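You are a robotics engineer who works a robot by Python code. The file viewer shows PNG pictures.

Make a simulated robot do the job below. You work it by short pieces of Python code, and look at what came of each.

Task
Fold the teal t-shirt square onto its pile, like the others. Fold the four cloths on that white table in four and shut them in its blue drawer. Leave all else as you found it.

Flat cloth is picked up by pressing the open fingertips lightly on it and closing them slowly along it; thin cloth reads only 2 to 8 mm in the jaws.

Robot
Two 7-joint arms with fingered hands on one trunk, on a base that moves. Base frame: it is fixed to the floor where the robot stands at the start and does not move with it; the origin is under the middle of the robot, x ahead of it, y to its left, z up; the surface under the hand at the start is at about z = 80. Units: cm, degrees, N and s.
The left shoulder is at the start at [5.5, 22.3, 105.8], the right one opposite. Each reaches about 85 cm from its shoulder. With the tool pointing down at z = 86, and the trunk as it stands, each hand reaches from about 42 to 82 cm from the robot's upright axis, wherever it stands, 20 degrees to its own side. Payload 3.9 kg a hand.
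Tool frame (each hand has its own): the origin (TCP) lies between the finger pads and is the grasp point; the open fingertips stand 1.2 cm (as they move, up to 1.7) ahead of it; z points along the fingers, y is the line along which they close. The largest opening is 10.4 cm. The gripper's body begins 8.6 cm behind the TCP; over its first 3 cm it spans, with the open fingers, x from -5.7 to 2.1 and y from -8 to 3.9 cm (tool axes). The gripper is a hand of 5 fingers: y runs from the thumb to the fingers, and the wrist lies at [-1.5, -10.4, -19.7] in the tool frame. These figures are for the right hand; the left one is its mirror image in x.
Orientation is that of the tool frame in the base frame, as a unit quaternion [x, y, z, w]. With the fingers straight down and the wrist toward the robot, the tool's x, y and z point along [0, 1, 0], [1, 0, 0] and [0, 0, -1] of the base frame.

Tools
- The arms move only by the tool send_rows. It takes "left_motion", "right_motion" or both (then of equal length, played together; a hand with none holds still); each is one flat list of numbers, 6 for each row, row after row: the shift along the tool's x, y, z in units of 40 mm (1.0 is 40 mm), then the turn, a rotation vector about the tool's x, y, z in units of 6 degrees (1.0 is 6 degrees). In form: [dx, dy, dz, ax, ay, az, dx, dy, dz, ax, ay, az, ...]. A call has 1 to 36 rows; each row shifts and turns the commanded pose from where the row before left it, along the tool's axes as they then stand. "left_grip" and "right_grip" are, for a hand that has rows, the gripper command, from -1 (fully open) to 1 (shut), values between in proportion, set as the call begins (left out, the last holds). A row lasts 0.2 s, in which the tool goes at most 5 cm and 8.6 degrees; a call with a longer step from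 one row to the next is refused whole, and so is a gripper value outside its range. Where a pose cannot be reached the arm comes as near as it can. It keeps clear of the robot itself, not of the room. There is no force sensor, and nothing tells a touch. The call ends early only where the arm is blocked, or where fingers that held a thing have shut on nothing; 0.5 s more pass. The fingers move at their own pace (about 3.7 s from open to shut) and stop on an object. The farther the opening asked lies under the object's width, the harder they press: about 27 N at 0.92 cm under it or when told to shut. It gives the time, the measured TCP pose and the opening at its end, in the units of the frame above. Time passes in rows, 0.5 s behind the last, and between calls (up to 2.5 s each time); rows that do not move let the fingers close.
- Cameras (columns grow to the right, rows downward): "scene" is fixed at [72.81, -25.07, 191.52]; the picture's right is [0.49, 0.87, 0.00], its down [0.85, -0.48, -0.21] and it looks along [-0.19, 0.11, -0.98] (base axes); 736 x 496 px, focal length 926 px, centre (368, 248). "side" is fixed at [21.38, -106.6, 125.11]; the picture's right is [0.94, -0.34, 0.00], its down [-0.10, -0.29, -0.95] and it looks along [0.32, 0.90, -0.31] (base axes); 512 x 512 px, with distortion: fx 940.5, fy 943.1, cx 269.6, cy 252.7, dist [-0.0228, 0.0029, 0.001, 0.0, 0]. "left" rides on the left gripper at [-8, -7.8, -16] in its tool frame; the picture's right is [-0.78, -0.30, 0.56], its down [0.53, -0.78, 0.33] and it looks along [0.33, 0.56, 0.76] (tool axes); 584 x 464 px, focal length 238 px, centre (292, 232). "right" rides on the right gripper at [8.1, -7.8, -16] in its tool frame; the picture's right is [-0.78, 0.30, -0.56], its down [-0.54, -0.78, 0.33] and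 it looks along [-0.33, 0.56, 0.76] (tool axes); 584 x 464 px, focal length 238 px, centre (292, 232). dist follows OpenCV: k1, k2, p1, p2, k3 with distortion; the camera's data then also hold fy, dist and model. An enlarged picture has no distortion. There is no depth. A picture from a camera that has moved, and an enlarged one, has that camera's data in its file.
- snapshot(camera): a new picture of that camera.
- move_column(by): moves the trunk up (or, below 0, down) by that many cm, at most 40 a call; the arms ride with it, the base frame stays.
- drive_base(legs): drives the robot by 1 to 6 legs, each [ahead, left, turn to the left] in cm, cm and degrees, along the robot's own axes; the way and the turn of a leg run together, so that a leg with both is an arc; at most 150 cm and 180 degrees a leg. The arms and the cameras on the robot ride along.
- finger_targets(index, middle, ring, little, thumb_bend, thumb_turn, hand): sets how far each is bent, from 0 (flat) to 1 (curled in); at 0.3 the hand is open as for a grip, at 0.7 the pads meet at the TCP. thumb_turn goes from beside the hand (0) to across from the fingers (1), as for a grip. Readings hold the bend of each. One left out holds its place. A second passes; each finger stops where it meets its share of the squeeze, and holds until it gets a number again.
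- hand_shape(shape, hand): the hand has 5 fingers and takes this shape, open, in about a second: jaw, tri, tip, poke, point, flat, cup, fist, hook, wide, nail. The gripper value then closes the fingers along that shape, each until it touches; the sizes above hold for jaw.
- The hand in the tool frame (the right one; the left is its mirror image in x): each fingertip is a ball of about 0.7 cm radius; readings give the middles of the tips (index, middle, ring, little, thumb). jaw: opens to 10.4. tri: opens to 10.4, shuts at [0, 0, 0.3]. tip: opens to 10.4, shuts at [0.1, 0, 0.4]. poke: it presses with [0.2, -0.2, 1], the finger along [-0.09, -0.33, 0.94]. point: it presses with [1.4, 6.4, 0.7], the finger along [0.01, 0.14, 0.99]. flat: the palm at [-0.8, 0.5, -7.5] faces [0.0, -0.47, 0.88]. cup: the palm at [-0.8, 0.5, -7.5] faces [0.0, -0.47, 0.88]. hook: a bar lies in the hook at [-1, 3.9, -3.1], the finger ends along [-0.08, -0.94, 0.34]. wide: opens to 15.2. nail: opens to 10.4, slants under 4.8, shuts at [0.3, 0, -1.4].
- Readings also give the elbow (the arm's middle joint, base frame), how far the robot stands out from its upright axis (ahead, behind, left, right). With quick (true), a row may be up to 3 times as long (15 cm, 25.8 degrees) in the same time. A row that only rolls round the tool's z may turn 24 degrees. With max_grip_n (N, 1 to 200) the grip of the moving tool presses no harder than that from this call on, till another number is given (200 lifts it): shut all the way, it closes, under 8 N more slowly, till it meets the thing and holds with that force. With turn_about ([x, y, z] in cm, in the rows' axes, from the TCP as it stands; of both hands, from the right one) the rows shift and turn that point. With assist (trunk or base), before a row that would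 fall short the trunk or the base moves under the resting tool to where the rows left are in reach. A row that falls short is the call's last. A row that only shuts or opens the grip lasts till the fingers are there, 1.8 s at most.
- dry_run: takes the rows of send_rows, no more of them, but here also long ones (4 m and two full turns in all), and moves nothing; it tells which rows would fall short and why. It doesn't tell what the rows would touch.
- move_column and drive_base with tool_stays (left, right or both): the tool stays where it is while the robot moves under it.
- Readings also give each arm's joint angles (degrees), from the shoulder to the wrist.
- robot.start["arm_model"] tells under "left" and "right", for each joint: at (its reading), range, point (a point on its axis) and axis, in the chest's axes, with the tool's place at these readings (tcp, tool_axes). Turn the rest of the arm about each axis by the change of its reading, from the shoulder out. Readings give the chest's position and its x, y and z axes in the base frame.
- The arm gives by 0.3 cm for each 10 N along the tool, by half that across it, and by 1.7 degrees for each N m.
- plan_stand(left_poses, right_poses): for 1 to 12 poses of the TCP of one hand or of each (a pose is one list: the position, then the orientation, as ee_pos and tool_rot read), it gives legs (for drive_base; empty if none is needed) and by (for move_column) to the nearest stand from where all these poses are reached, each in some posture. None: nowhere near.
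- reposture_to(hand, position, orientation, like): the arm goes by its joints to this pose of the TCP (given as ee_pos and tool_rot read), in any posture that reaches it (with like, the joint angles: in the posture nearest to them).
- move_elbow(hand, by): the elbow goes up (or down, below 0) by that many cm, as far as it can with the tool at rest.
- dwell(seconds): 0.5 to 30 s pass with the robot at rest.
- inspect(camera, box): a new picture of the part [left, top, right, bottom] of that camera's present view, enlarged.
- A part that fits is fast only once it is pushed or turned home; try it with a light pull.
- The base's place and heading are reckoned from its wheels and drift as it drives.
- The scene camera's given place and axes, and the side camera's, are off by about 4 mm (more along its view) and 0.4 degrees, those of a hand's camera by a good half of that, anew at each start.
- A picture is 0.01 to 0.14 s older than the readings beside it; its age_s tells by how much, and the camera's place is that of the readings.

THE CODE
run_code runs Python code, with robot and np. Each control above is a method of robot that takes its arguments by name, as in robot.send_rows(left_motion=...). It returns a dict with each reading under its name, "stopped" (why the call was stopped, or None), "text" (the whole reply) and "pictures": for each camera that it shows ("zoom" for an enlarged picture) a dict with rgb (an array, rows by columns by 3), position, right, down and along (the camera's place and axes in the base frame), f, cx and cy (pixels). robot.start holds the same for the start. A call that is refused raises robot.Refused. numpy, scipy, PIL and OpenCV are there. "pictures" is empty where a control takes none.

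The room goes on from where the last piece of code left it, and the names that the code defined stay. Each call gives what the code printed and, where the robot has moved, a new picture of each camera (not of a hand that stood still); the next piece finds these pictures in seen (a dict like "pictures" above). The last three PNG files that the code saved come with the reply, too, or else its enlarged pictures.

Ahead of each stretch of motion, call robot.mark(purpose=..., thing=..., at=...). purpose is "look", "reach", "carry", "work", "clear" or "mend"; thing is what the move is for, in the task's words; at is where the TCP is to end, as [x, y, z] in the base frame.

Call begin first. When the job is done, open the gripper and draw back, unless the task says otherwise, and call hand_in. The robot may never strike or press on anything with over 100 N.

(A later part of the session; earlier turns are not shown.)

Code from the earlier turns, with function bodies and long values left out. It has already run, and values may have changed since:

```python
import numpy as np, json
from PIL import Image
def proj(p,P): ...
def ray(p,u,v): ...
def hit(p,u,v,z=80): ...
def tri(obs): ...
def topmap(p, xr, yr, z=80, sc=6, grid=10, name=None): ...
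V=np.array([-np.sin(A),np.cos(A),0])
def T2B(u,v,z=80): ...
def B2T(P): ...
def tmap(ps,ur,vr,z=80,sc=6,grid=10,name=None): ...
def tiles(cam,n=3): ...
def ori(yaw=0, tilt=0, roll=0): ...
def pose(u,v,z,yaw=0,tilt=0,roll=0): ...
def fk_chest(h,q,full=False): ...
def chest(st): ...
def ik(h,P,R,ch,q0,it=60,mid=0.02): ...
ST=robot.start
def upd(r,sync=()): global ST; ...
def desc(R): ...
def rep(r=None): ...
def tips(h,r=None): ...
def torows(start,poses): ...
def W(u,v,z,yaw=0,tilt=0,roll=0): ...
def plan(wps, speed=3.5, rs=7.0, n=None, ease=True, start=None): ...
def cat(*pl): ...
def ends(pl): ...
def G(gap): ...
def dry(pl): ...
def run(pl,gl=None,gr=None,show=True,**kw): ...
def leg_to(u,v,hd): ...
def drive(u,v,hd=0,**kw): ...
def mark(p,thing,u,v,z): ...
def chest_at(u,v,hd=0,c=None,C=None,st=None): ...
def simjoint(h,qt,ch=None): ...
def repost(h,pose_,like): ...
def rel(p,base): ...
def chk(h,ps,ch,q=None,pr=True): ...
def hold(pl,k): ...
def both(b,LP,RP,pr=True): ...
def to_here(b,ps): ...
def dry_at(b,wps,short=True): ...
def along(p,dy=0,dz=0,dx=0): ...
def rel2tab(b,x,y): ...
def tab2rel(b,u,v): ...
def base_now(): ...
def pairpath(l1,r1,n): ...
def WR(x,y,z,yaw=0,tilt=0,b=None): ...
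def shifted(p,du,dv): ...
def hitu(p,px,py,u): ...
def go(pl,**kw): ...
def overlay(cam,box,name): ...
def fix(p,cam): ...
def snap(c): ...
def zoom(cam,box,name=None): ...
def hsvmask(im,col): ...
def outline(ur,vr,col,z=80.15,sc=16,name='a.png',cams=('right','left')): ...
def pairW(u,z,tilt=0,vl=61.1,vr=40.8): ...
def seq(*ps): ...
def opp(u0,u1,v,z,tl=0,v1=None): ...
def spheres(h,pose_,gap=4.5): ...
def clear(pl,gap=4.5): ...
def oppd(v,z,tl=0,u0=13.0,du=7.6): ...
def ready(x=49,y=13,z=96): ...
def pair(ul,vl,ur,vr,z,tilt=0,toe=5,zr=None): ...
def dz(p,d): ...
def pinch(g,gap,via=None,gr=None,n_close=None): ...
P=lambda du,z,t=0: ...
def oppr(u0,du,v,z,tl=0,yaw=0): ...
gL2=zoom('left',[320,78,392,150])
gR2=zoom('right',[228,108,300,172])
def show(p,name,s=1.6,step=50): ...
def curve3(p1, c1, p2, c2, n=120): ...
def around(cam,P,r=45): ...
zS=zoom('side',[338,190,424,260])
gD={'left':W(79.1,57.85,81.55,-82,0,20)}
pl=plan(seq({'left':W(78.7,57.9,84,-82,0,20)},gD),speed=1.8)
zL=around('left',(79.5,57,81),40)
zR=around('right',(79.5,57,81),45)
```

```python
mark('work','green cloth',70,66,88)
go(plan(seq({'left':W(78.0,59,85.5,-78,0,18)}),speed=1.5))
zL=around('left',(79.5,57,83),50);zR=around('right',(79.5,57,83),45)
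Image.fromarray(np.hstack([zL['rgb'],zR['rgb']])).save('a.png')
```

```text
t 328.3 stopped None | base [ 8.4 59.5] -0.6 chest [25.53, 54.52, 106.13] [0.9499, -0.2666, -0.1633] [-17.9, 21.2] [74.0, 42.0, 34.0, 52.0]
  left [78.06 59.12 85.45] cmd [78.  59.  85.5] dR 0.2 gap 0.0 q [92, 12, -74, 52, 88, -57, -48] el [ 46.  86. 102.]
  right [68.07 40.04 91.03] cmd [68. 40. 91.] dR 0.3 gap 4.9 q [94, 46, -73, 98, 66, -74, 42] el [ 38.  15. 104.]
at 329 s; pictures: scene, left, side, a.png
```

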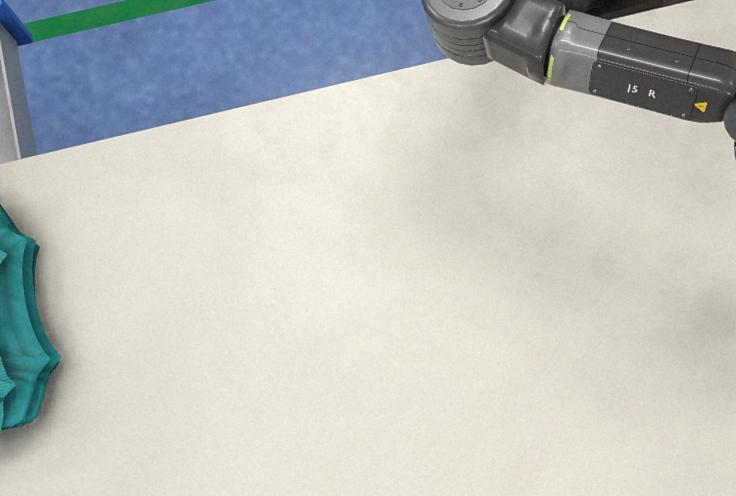

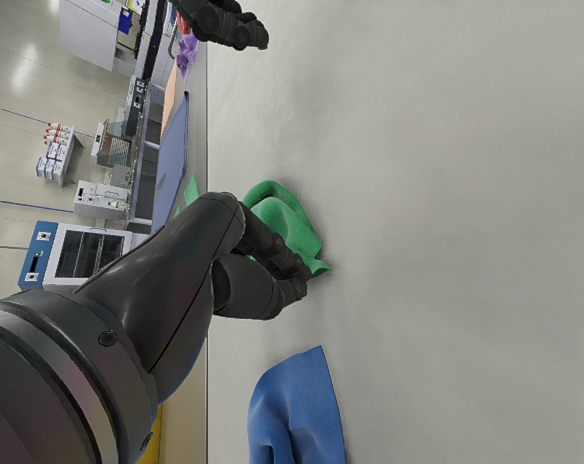

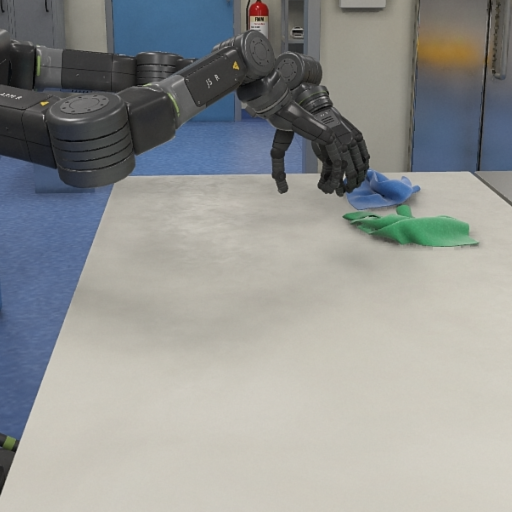

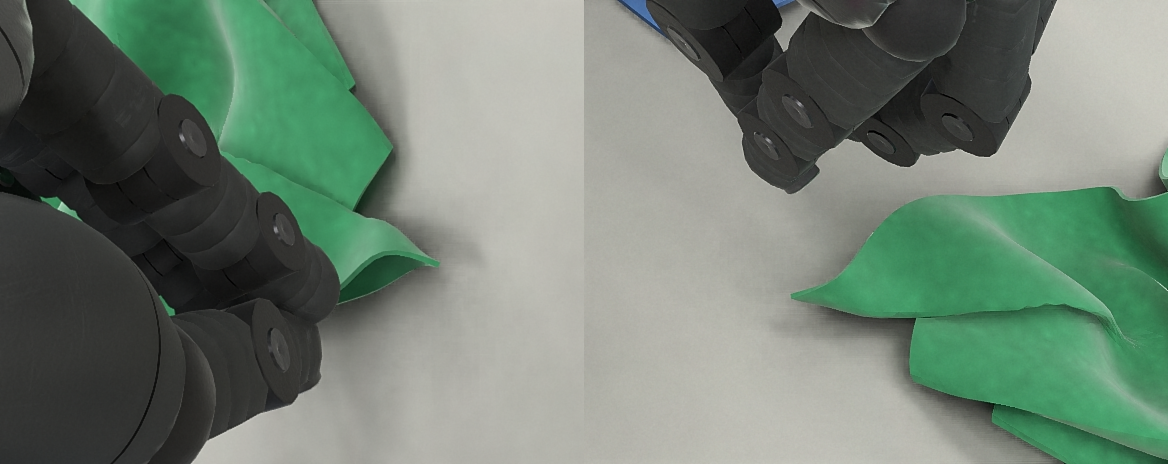

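```python
print('tip',B2T(tri([(zL,439,263),(zR,207,296)])[0]).round(2),'pleat2',B2T(tri([(zL,392,151),(zR,328,378)])[0]).round(2),'C',B2T(tri([(zL,354,86),(zR,408,420)])[0]).round(2))
zL=around('left',(82,51,81),55);zR=around('right',(82,51,81),50)
a=tmap([zL],(74,90),(40,62),z=80.4,sc=26,grid=2);b=tmap([zR],(74,90),(40,62),z=80.4,sc=26,grid=2)
Image.fromarray(np.hstack([a,b])).save('a.png');show(zR,'b.png')
```

```text
tip [78.1  58.   80.51] pleat2 [79.   54.99 79.99] C [79.7  52.98 79.94]
at 331 s; pictures: a.png, b.png
```

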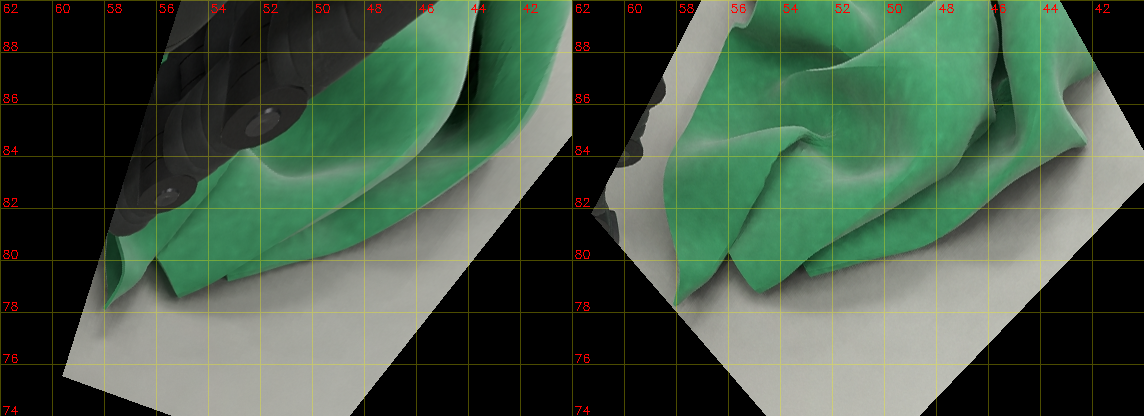

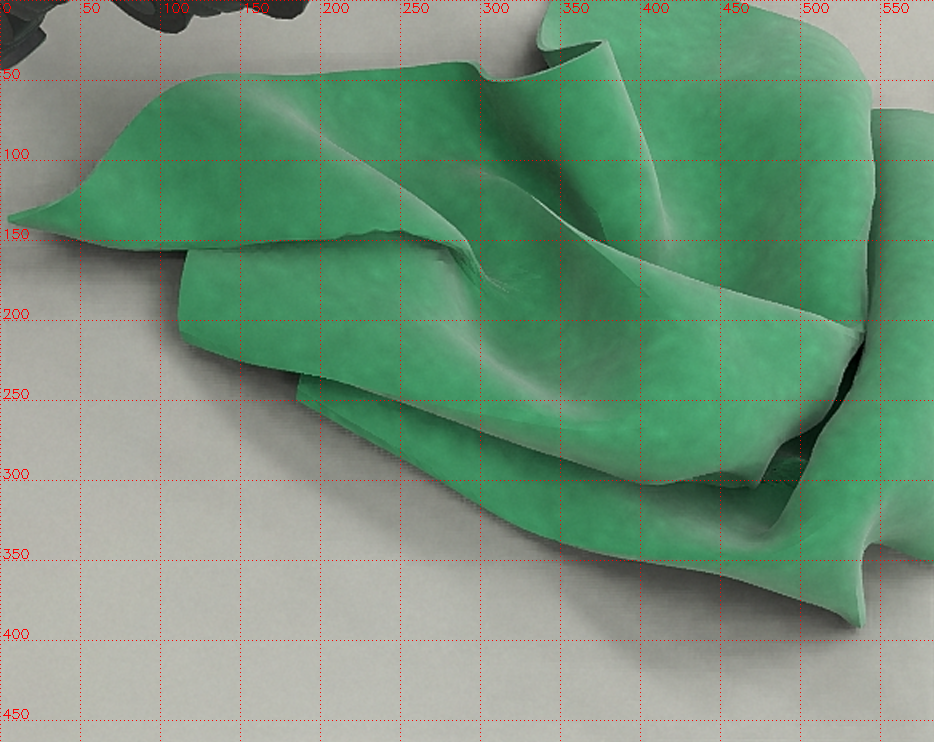

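```python
mark('work','green cloth',60,53.5,81.3)
L=lambda u,v,z,yaw=-70,roll=14: {'left':W(u,v,z,yaw,0,roll)}
pl=plan(seq(L(80.8,53.5,84.8),L(81.8,52,83)),speed=2.5)
pl=cat(pl,plan(seq(L(81.8,52,81.3)),n=2,ease=False,start=ends(pl)))
p2=plan(seq(L(60,53.5,81.3)),speed=2.2,start=ends(pl))
# the right hand draws aside meanwhile
n1,n2=len(pl['left']),len(p2['left'])
full=cat(pl,p2);full['right']=plan({'right':[W(62,31,92,0,0,3)]},n=n1+n2)['right']
print(clear(full,3))
go(full)
a=tmap([snap('right')],(50,90),(32,72),z=80.5,sc=14,grid=5,name='a.png')
```

```text
[12.  11.4 11.2 11.5 12.  12.8 13.5 13.5 13.1 12.9 13.  13.1 13.3 13.6
 14.1 14.8 15.6 16.3 16.8]
left hand would fall short: row 4, 5 (row 4: the arm is stretched; short by 1.0 cm and 0.0 degrees; another posture of the arm reaches the last pose; with assist the robot looks for a place from which the rows are in reach)
left fingertips at the last pose, as now bent (base frame): [[71.4, 35.8, 80.8], [73.1, 35.7, 81.2], [74.6, 35.8, 81.9], [75.8, 35.8, 83.5], [72.2, 36.7, 81.0]]
right fingertips at the last pose, as now bent (base frame): [[71.3, 13.5, 91.6], [70.8, 11.8, 91.6], [70.4, 10.2, 91.9], [70.2, 8.7, 93.0], [64.8, 14.6, 91.7]]
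Traceback (most recent call last):
  File "code137", line 10, in <module>
    go(full)
    ~~^^^^^^
  File "code76", line 6, in go
    if not t.startswith('every'): print(t); raise RuntimeError('dry run fails')
                                            ^^^^^^^^^^^^^^^^^^^^^^^^^^^^^^^^^^^
RuntimeError: dry run fails
at 331 s; pictures: scene, side
```

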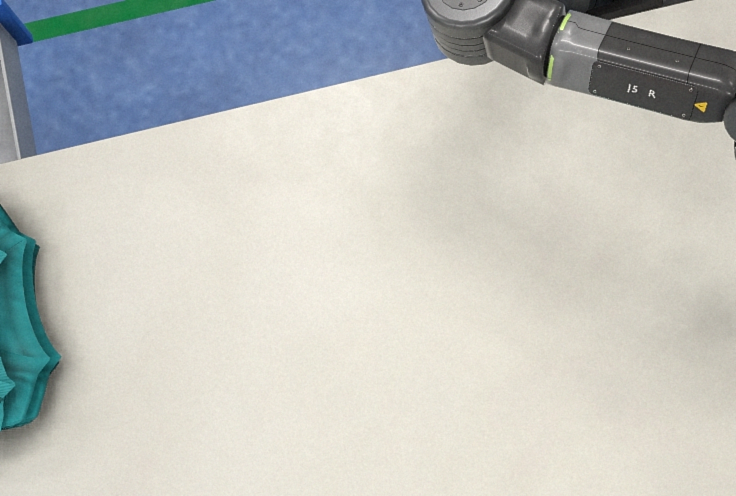

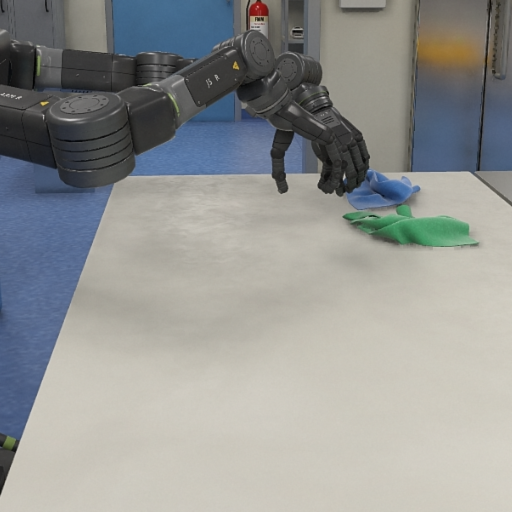

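```python
L=lambda u,v,z,yaw=-66,roll=18,tilt=8: {'left':W(u,v,z,yaw,tilt,roll)}
pl=plan(seq(L(80.8,53.5,84.8),L(81.7,52.2,83)),speed=2.5)
pl=cat(pl,plan(seq(L(81.7,52.2,81.35)),n=2,ease=False,start=ends(pl)))
p2=plan(seq(L(60,53.5,81.35)),speed=2.2,start=ends(pl))
full=cat(pl,p2);full['right']=plan({'right':[W(62,31,92,0,0,3)]},n=len(full['left']))['right']
print(clear(full,3).min())
go(full)
a=tmap([snap('right')],(50,90),(32,72),z=80.5,sc=14,grid=5,name='a.png')
```

```text
11.4
t 337.5 stopped None | base [ 8.4 59.5] -0.6 chest [25.41, 54.52, 106.1] [0.95, -0.2666, -0.1625] [-17.9, 21.2] [60.0, 42.0, 40.0, 58.0]
  left [60.03 53.56 81.44] cmd [60.   53.5  81.35] dR 0.1 gap 0.0 q [86, 25, -86, 107, 46, -54, 21] el [44. 93. 99.]
  right [62.02 31.04 92.02] cmd [62. 31. 92.] dR 0.4 gap 4.9 q [93, 64, -71, 111, 68, -76, 48] el [ 30.   8. 104.]
at 338 s; pictures: scene, right, left, side, a.png
```

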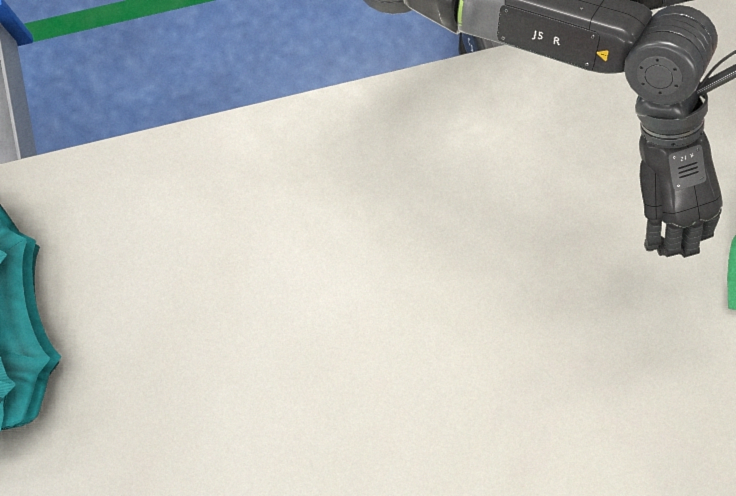

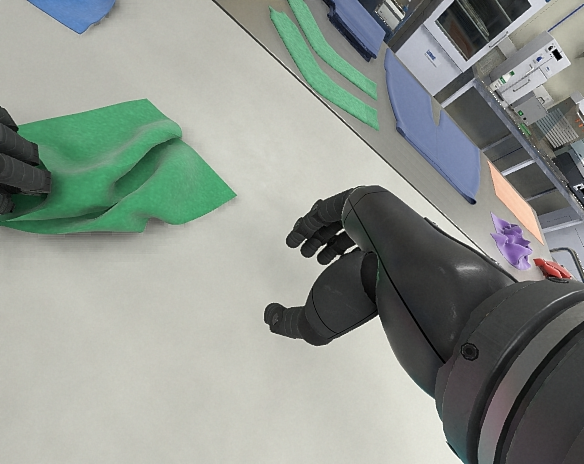

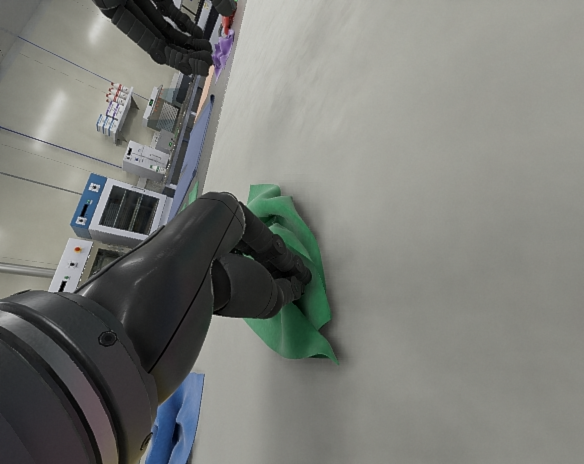

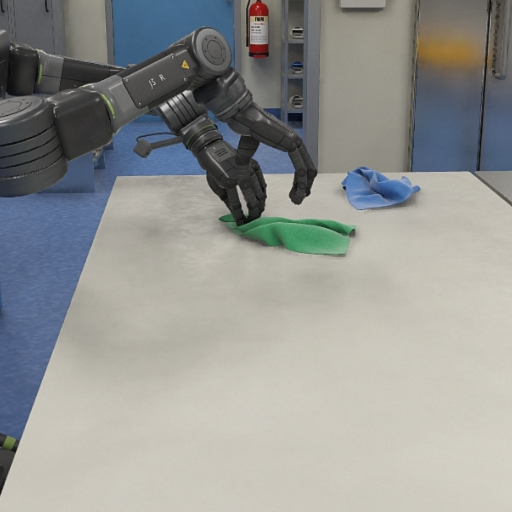

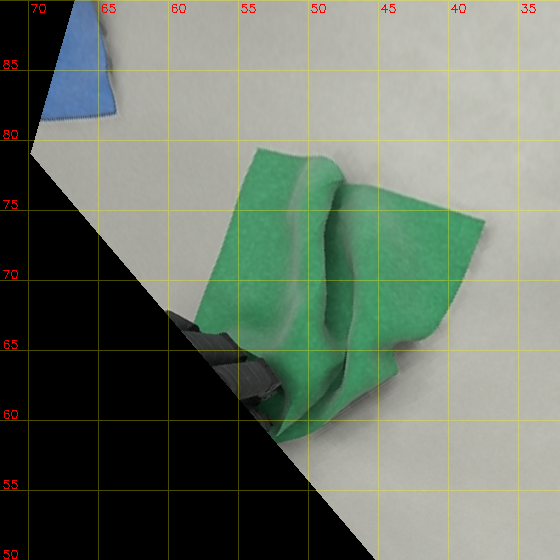

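```python
mark('reach','green cloth',75.3,52.3,81)
pl=plan(seq(L(60.2,53.7,84.5),L(66,55,89,-25,6,3),L(73.5,53,87,8,-3,0)),speed=3.5,rs=7.5)
print(clear(pl,4.6))
go(pl,gl=4.6)
a=tmap(tiles('left',2),(52,84),(32,66),z=80.4,sc=17,grid=5);b=tmap(tiles('right',2),(52,84),(32,66),z=80.4,sc=17,grid=5)
Image.fromarray(np.hstack([a,b])).save('a.png')
```

```text
[16.8 16.4 15.6 13.3 10.9  8.8  7.   5.9  5.4  5.6  6.7  8.3  9.2]
t 340.6 stopped None | base [ 8.4 59.5] -0.6 chest [25.44, 54.44, 106.16] [0.9501, -0.2664, -0.1624] [-17.9, 21.2] [72.0, 42.0, 28.0, 58.0]
  left [73.48 53.06 86.96] cmd [73.5 53.  87. ] dR 0.2 gap 4.58 q [93, 1, -77, 64, 45, -83, 71] el [ 47.  80. 103.]
  right [62.06 31.03 91.99] cmd [62. 31. 92.] dR 0.4 gap 4.9 q [93, 63, -71, 111, 67, -76, 48] el [ 30.   9. 105.]
at 341 s; pictures: scene, left, side, a.png
```

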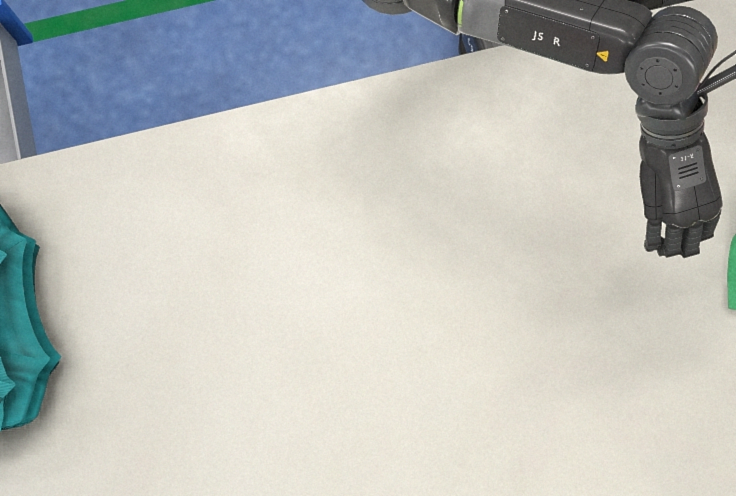

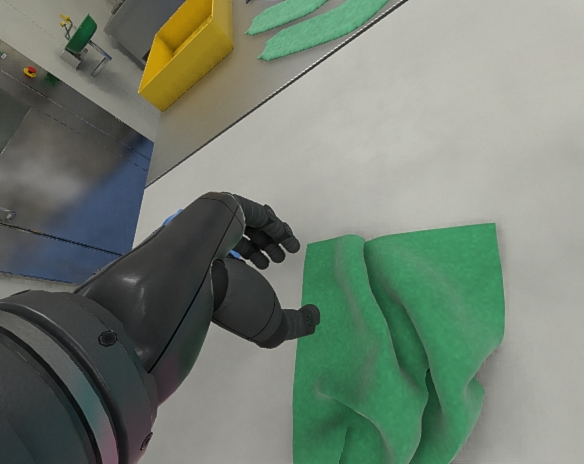

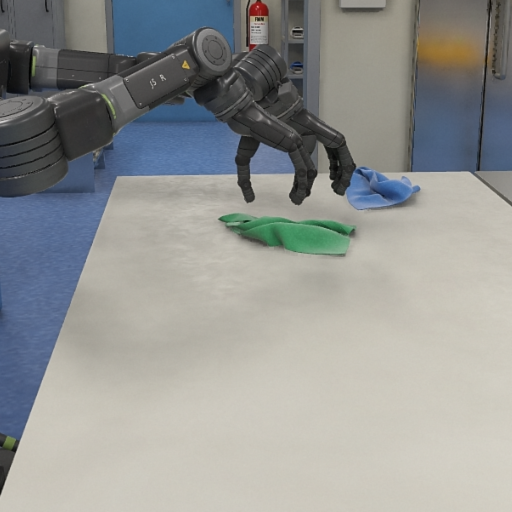

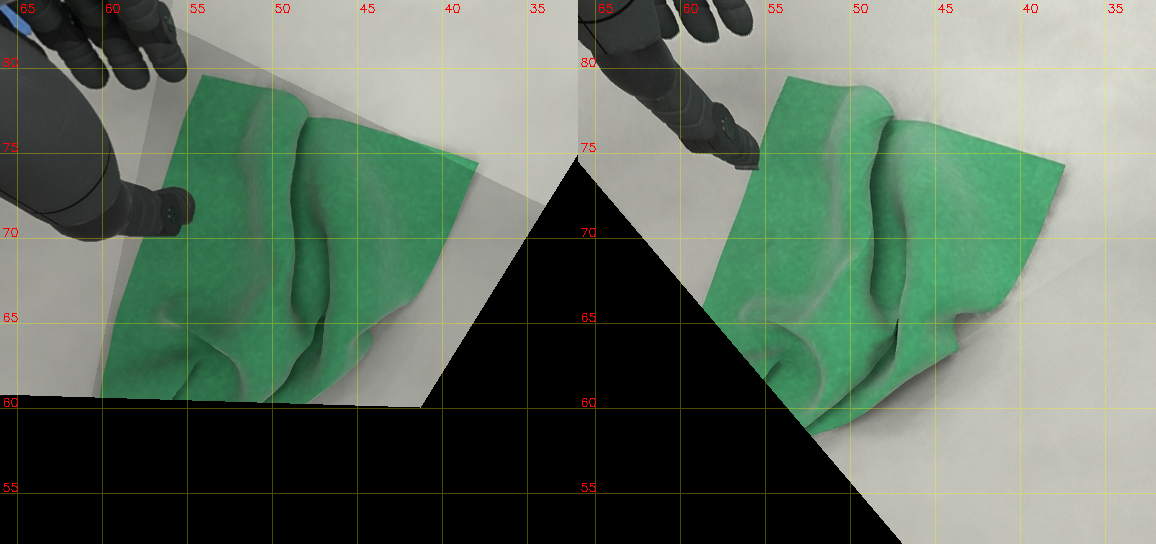

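```python
gB={'left':W(75.05,53.5,80.95,-12,0,-2)}
pinch(gB,4.5)
zL=around('left',(75,53,81),60);Image.fromarray(zL['rgb']).save('a.png')
```

```text
{'left': array([75.07, 53.54, 81.19])}
t 346.8 stopped None | base [ 8.4 59.5] -0.6 chest [25.36, 54.5, 106.18] [0.9502, -0.2666, -0.1612] [-17.9, 21.2] [72.0, 42.0, 30.0, 58.0]
  left [75.08 53.53 81.3 ] cmd [75.05 53.5  81.  ] dR 0.3 gap 0.0 q [88, 4, -78, 61, 49, -66, 49] el [ 46.  82. 100.]
  right [62.02 31.03 92.02] cmd [62. 31. 92.] dR 0.4 gap 4.9 q [93, 63, -71, 111, 67, -76, 48] el [ 30.   9. 105.]
[array([ 0.36,  0.38, -1.15])]
at 347 s; pictures: scene, left, side, a.png
```

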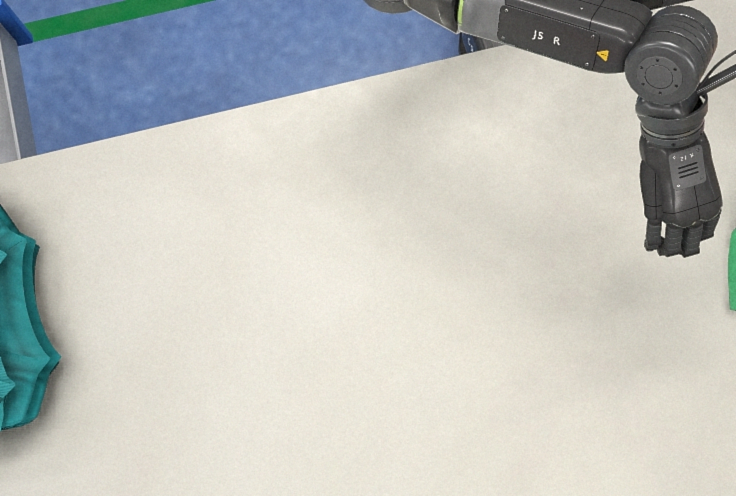

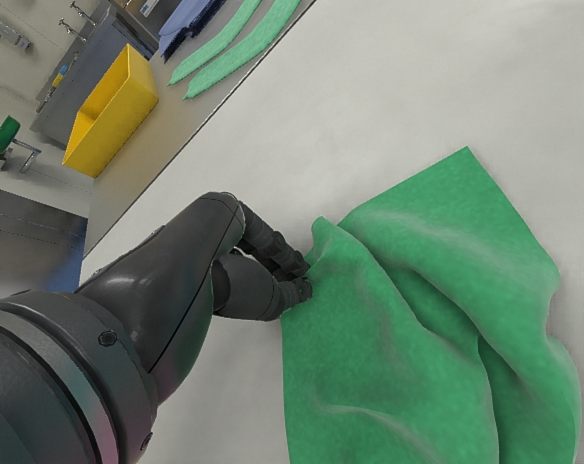

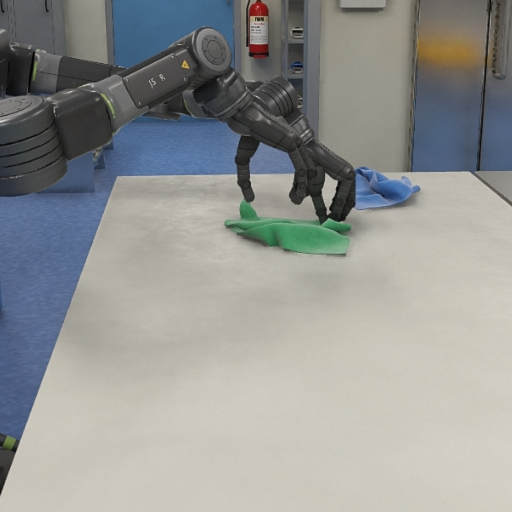

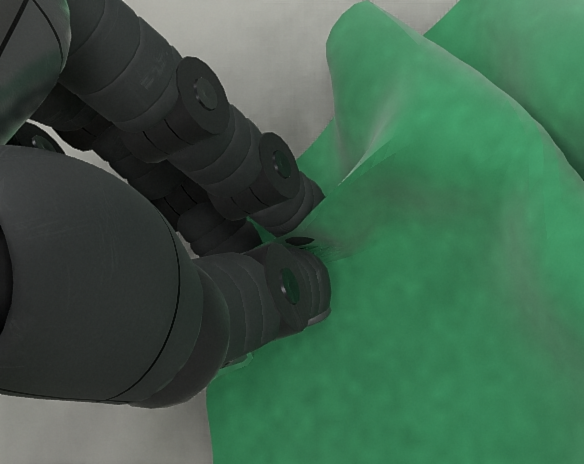

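```python
mark('work','green cloth',73,61,86.5)
wp={'left':[W(74.7,54.5,84.5,-14,0,-2),W(73,61,86.5,-28,0,-2)],'right':[W(65,33,91,-3,0,3),W(70,38.5,88.5,-10,0,3)]}
pl=plan(wp,speed=2.0)
print(clear(pl,4.5))
go(pl,gr=4.5)
su,sv=outline((52,84),(30,66),'green',z=80.3)
```

```text
[11.   8.   5.9  4.6  4.2  4.8  5.2]
t 349.0 stopped None | base [ 8.4 59.5] -0.6 chest [25.52, 54.54, 106.13] [0.9499, -0.2666, -0.1632] [-17.9, 21.2] [70.0, 42.0, 39.0, 51.0]
  left [73.03 61.05 86.45] cmd [73.  61.  86.5] dR 0.2 gap 0.0 q [90, 20, -73, 76, 63, -67, 28] el [ 45.  91. 101.]
  right [70.01 38.58 88.47] cmd [70.  38.5 88.5] dR 0.0 gap 4.54 q [93, 43, -76, 96, 55, -79, 62] el [ 39.  16. 103.]
at 349 s; pictures: scene, right, left, side, a.png
```

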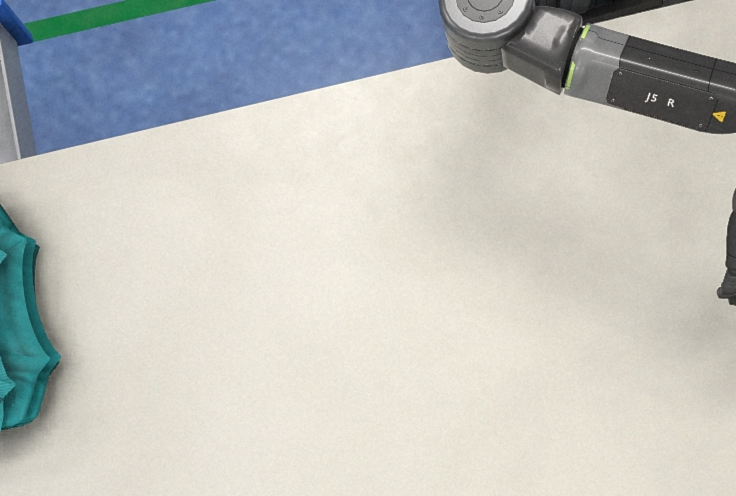

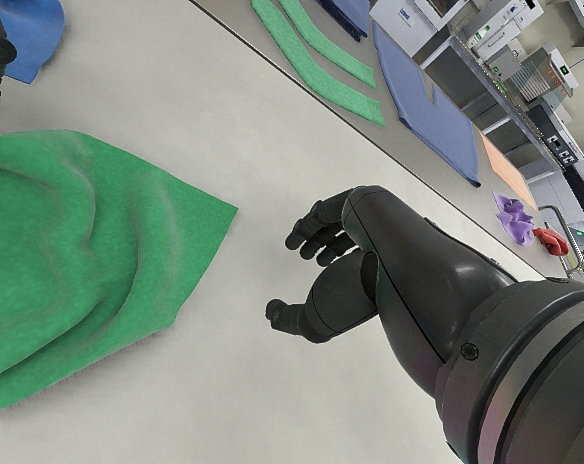

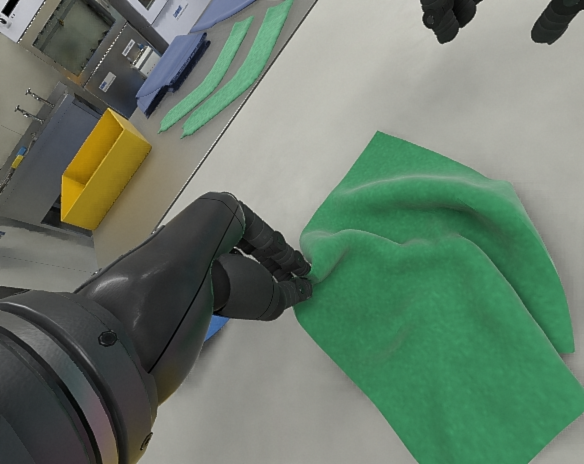

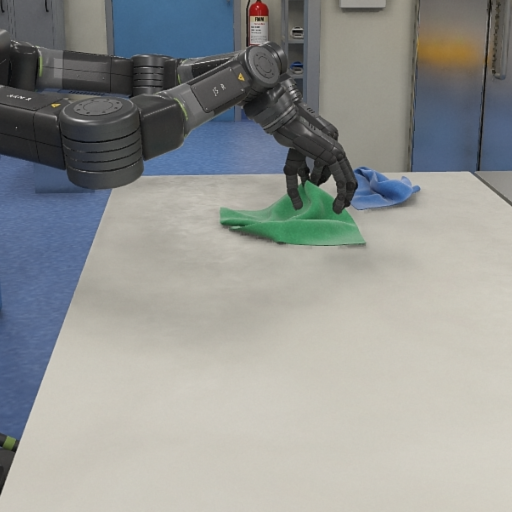

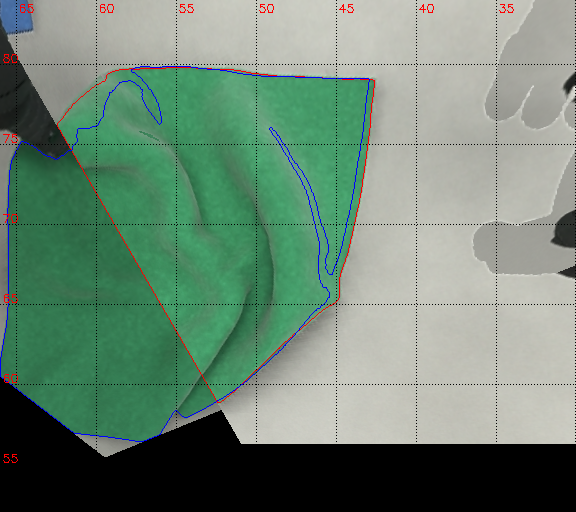

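```python
gA={'right':W(74.85,45.55,80.95,-3,0,3)}
for yl in(-28,-40,-50):
    wp={'left':[W(73,61,86.5,yl,0,-2)]*2,'right':[dz(gA,3)['right'],gA['right']]}
    pl=plan(wp,speed=3);print(yl,clear(pl,4.5),dry(pl)[:60])
```

```text
-28 [3.8 2.  1.3 1.6 2.4 3.1] every row is in reach
left fingertips at the last pose, as n
-40 [4.2 3.  2.8 3.5 4.2 4.8] every row is in reach
left fingertips at the last pose, as n
-50 [4.5 3.8 4.  5.  5.5 5.3] every row is in reach
left fingertips at the last pose, as n
at 349 s; pictures: scene, side
```

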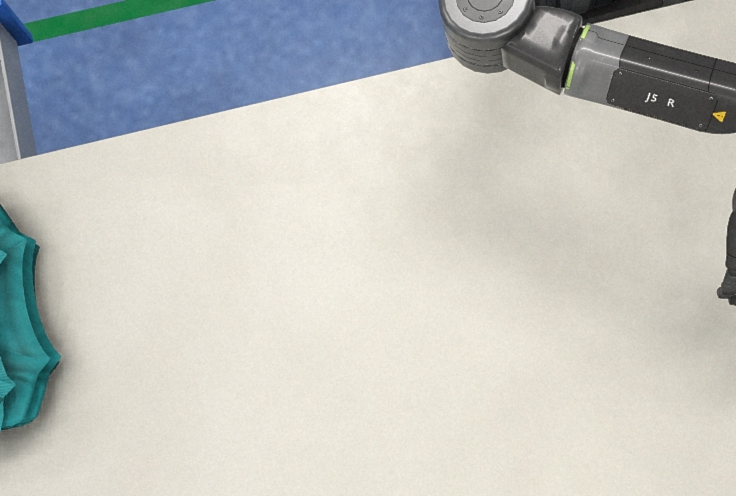

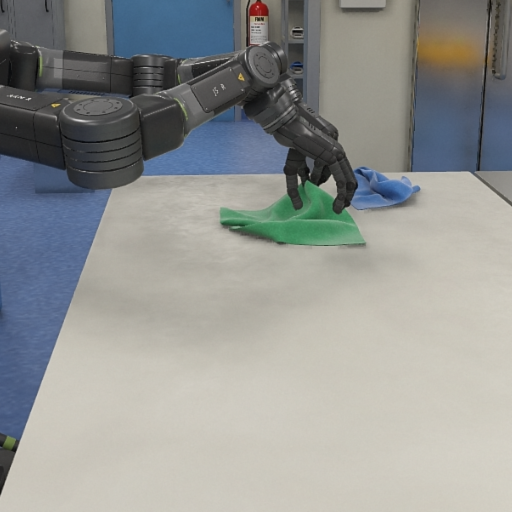

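```python
mark('reach','green cloth',74.85,45.55,81)
pinch(gA,4.5,via=[{'right':W(73,42.5,85.5,-5,0,3)}])
zR=around('right',(75,45.5,81),60);Image.fromarray(zR['rgb']).save('a.png')
```

```text
{'right': array([74.97, 45.65, 81.25])}
t 355.4 stopped None | base [ 8.4 59.5] -0.6 chest [25.49, 54.61, 106.1] [0.9499, -0.2667, -0.1629] [-17.9, 21.2] [71.0, 42.0, 39.0, 44.0]
  left [72.99 61.1  86.49] cmd [73.  61.  86.5] dR 0.2 gap 0.0 q [90, 20, -73, 76, 63, -67, 28] el [ 45.  91. 101.]
  right [74.96 45.7  81.32] cmd [74.85 45.55 81.  ] dR 0.2 gap 0.0 q [88, 30, -80, 80, 51, -68, 57] el [ 43.  22. 100.]
[array([ 0.26,  0.22, -1.09])]
at 355 s; pictures: scene, right, side, a.png
```

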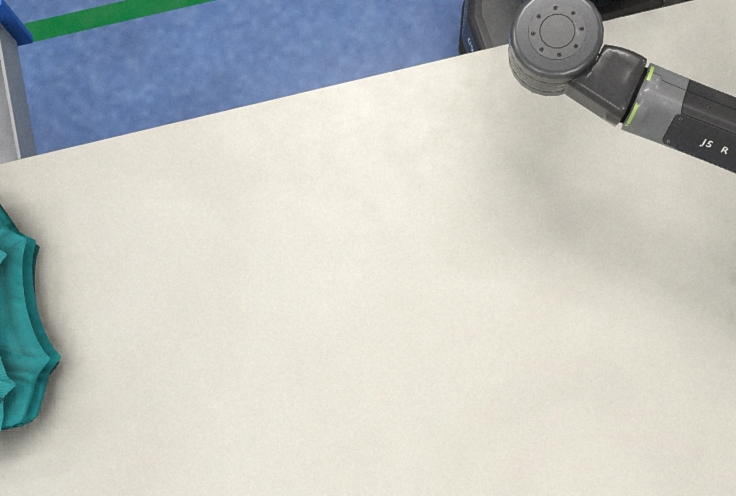

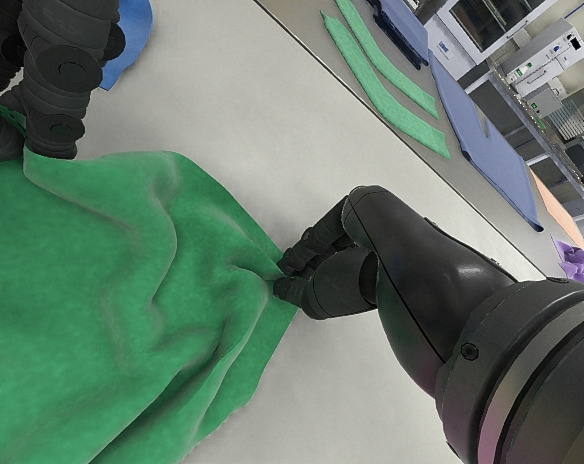

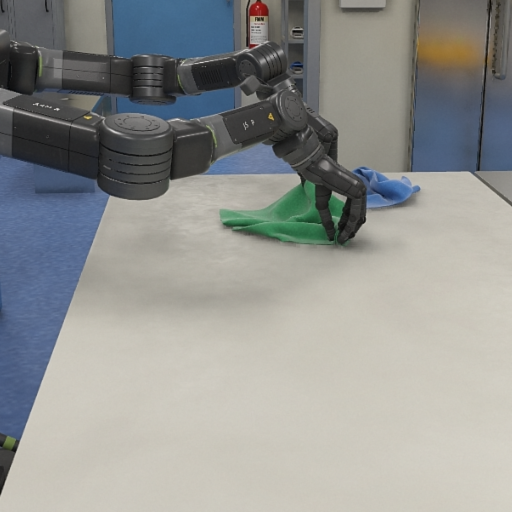

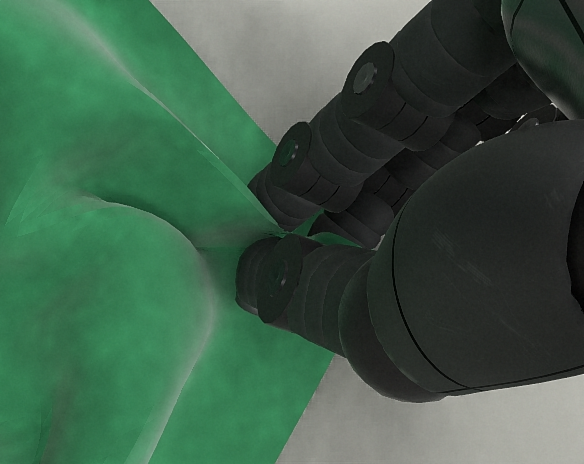

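```python
mark('work','green cloth',56,49.5,105)
wp={'left':[W(71.5,61,88,-22,0,-2),W(64,60.3,97,-10,0,-3),W(56,60,105,-4,0,-3)],'right':[W(73,42.5,86,0,0,3),W(64,39.8,97,3,0,3),W(56,39,105,4,0,3)]}
pl=plan(wp,speed=2.6)
print(clear(pl,0),[round(np.linalg.norm(a[0]-b[0]),1) for a,b in zip(pl['left'],pl['right'])])
go(pl)
zoom('side',[120,20,340,240],'c.png');None
```

```text
[2.8 2.7 2.4 2.1 1.9 1.8 1.7 1.7 1.8 1.8 1.7 1.6 1.4 1.4] [np.float64(17.0), np.float64(18.1), np.float64(18.7), np.float64(19.0), np.float64(19.3), np.float64(19.6), np.float64(19.9), np.float64(20.3), np.float64(20.6), np.float64(20.8), np.float64(20.9), np.float64(21.0), np.float64(21.0), np.float64(21.0)]
t 358.7 stopped None | base [ 8.4 59.5] -0.6 chest [25.4, 54.55, 106.15] [0.9501, -0.2666, -0.1618] [-17.9, 21.2] [52.0, 42.0, 39.0, 55.0]
  left [ 56.04  60.03 104.97] cmd [ 56.  60. 105.] dR 0.3 gap 0.0 q [114, 22, -71, 106, 74, -101, 78] el [ 44.  92. 114.]
  right [ 56.03  39.08 104.96] cmd [ 56.  39. 105.] dR 0.3 gap 0.0 q [110, 53, -65, 116, 80, -96, 57] el [ 34.  12. 110.]
at 359 s; pictures: scene, right, left, side, c.png
```

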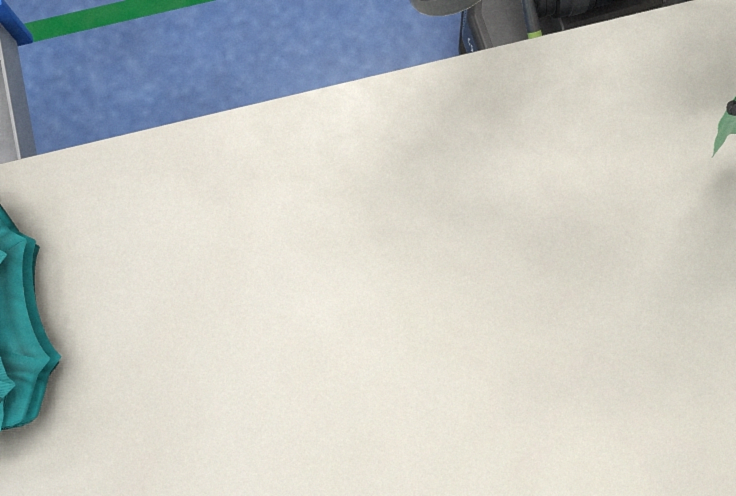

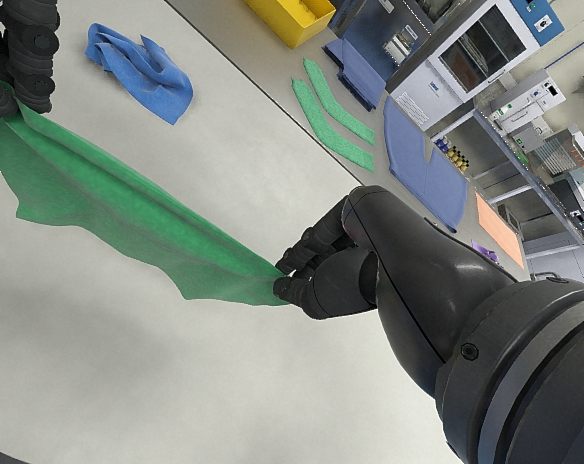

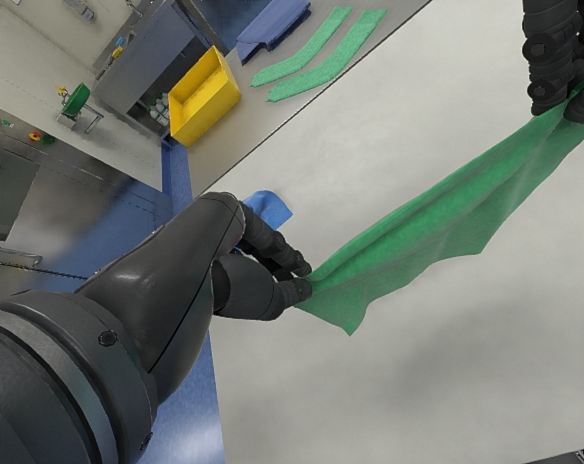

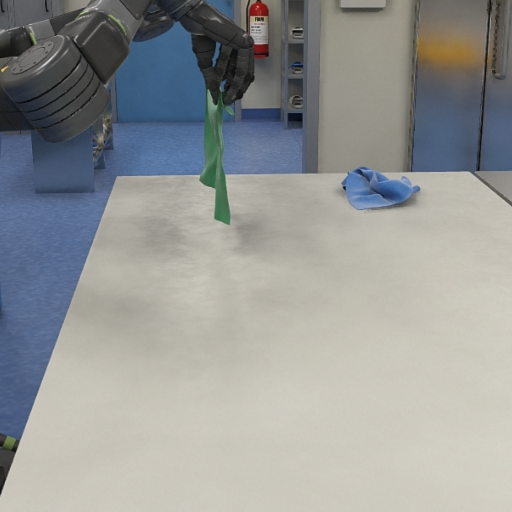

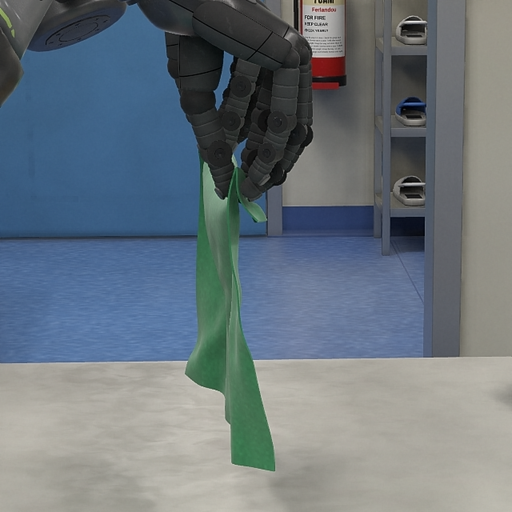

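```python
pL=snap('left');pR=snap('right')
for nm,a,b_ in[('D',(352,335),(17,217)),('C',(483,252),(186,298))]:
    X,e=tri([(pL,*a),(pR,*b_)]);print(nm,B2T(X).round(1),e)
zoom('right',[0,70,330,330],'a.png');zoom('left',[280,70,584,345],'b.png');None
```

```text
D [53.2 63.  87.2] [np.float64(0.0), np.float64(0.0)]
C [54.6 43.7 85.6] [np.float64(0.04), np.float64(0.04)]
at 361 s; pictures: a.png, b.png
```

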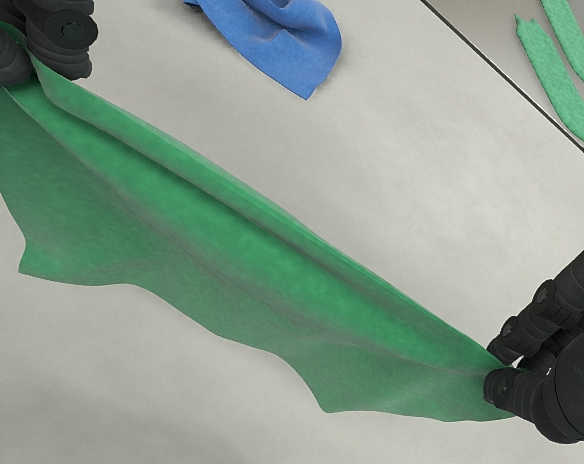

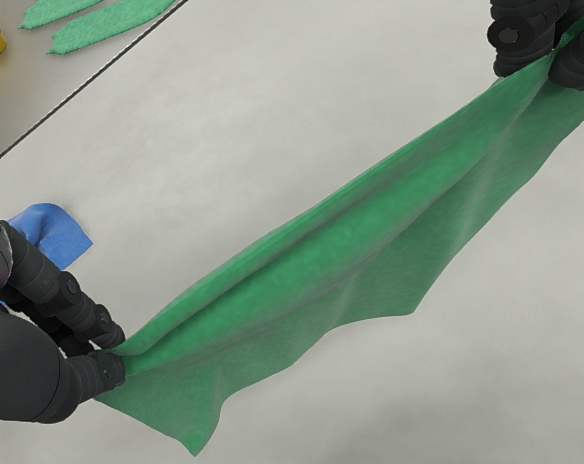

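```python
vl,vr=60.3,38.8
mark('work','green cloth',78,49.5,81.2)
Q=lambda u,z,t=0: {'left':W(u,vl,z,-3,t,-3),'right':W(u,vr,z,3,t,3)}
pl=plan(seq(Q(54.5,101.5),Q(57.5,99.8),Q(62,98.3),Q(67,95.3),Q(72,90.8),Q(76,86.3),Q(79,84)),speed=2.2)
print(clear(pl,0).min())
go(pl)
zoom('side',[180,130,400,300],'c.png');None
```

```text
1.5
t 364.9 stopped None | base [ 8.4 59.5] -0.6 chest [25.56, 54.52, 106.14] [0.9499, -0.2666, -0.1634] [-17.9, 21.2] [75.0, 42.0, 33.0, 46.0]
  left [78.9  60.22 84.  ] cmd [79.  60.3 84. ] dR 0.4 gap 0.0 q [94, 9, -82, 57, 56, -65, 51] el [ 47.  85. 103.]
  right [78.97 38.98 83.99] cmd [79.  38.8 84. ] dR 0.2 gap 0.0 q [90, 32, -76, 68, 61, -62, 35] el [ 42.  21. 101.]
at 365 s; pictures: scene, right, left, side, c.png
```

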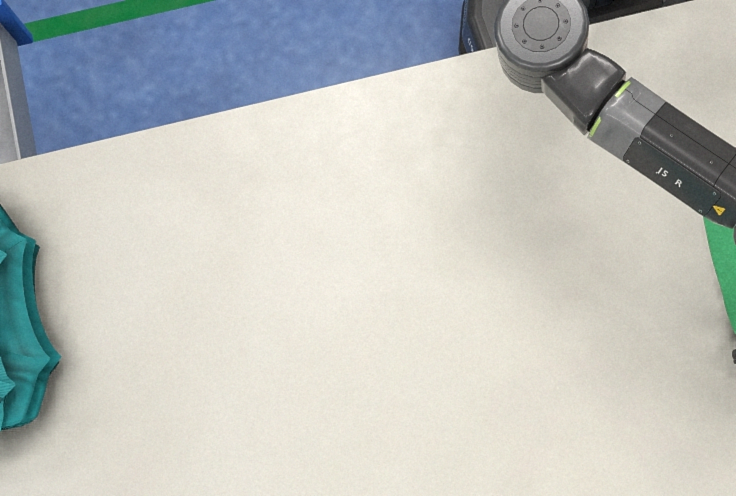

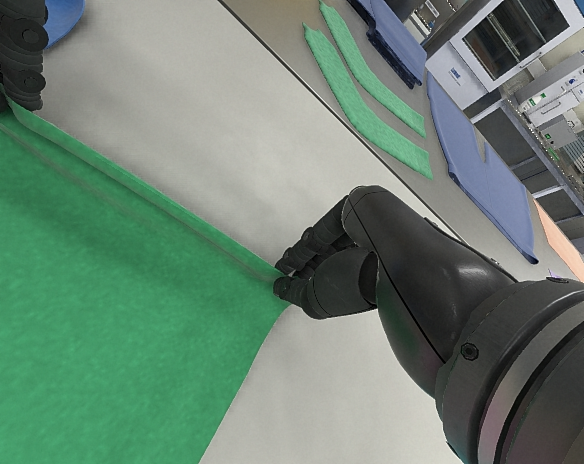

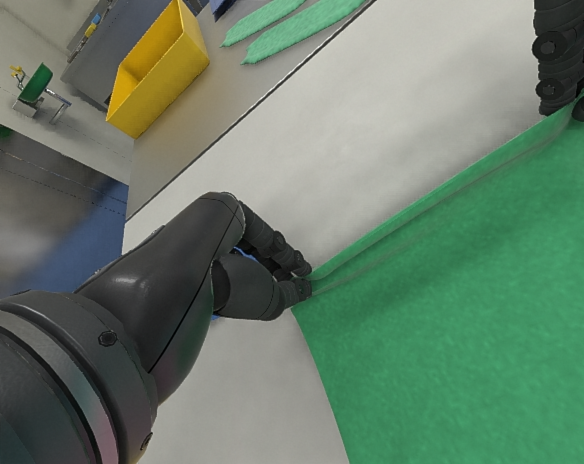

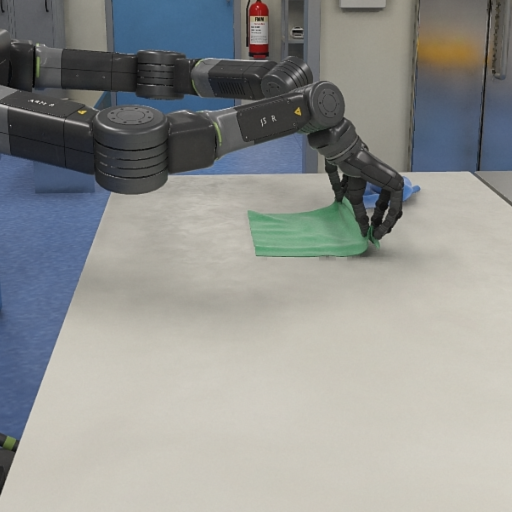

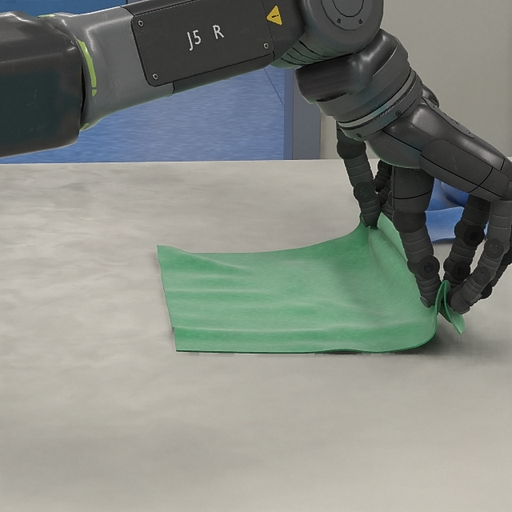

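```python
pl=plan(seq(Q(79.0,81.1)),n=3,ease=False)
p2=plan(seq(Q(82.3,81.1)),n=8,ease=False,start=ends(pl))
print(dry(cat(pl,p2))[:200])
go(pl,show=False)
run(p2,gl=4.4,gr=4.4)
mark('reach','green cloth',71,49.5,81)
go(plan(seq(Q(82.2,84),pairW(69,90,0,60.5,38.8)),speed=3))
su,sv=outline((52,90),(30,68),'green',z=80.2,sc=15)
for v in(39,42,50,57,60):print(v,su(v))
for u in (62,66,72,78,83):print(u,sv(u))
```

```text
every row is in reach
left fingertips at the last pose, as now bent (base frame): [[95.3, 35.8, 80.7], [95.9, 37.6, 80.5], [96.0, 39.2, 80.9], [96.7, 40.6, 82.0], [94.2, 36.9, 80.6]]
right fingertips 
t 368.1 stopped None | base [ 8.4 59.5] -0.6 chest [25.48, 54.56, 106.15] [0.95, -0.2667, -0.1625] [-17.9, 21.2] [81.0, 42.0, 29.0, 42.0]
  left [82.25 60.34 81.2 ] cmd [82.3 60.3 81.1] dR 0.2 gap 3.49 q [92, 2, -81, 40, 57, -58, 42] el [ 47.  81. 102.]
  right [82.37 38.86 81.24] cmd [82.3 38.8 81.1] dR 0.4 gap 3.66 q [89, 26, -76, 53, 63, -57, 28] el [ 44.  24. 101.]
t 370.4 stopped None | base [ 8.4 59.5] -0.6 chest [25.48, 54.55, 106.21] [0.9501, -0.2666, -0.162] [-17.9, 21.2] [67.0, 42.0, 39.0, 52.0]
  left [68.99 60.58 89.96] cmd [69.  60.5 90. ] dR 0.3 gap 4.3 q [98, 21, -81, 88, 57, -79, 65] el [ 46.  91. 106.]
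  right [69.02 38.89 89.94] cmd [69.  38.8 90. ] dR 0.0 gap 4.26 q [93, 46, -74, 96, 63, -73, 46] el [ 38.  15. 104.]
39 [(np.float64(64.73), np.float64(86.93)), (np.float64(66.93), np.float64(86.93))]
42 [(np.float64(63.6), np.float64(87.07)), (np.float64(63.73), np.float64(87.07))]
50 [(np.float64(63.93), np.float64(87.13)), (np.float64(64.07), np.float64(87.2))]
57 [(np.float64(64.33), np.float64(87.13)), (np.float64(64.4), np.float64(87.0))]
60 [(np.float64(64.73), np.float64(87.47)), (np.float64(64.67), np.float64(87.27))]
62 [None, None]
66 [(np.float64(38.8), np.float64(61.27)), (np.float64(39.2), np.float64(64.07))]
72 [(np.float64(37.87), np.float64(63.0)), (np.float64(38.33), np.float64(63.2))]
78 [(np.float64(37.47), np.float64(62.53)), (np.float64(37.73), np.float64(62.07))]
83 [(np.float64(36.6), np.float64(62.47)), (np.float64(36.6), np.float64(62.27))]
at 370 s; pictures: scene, right, left, side, a.png
```

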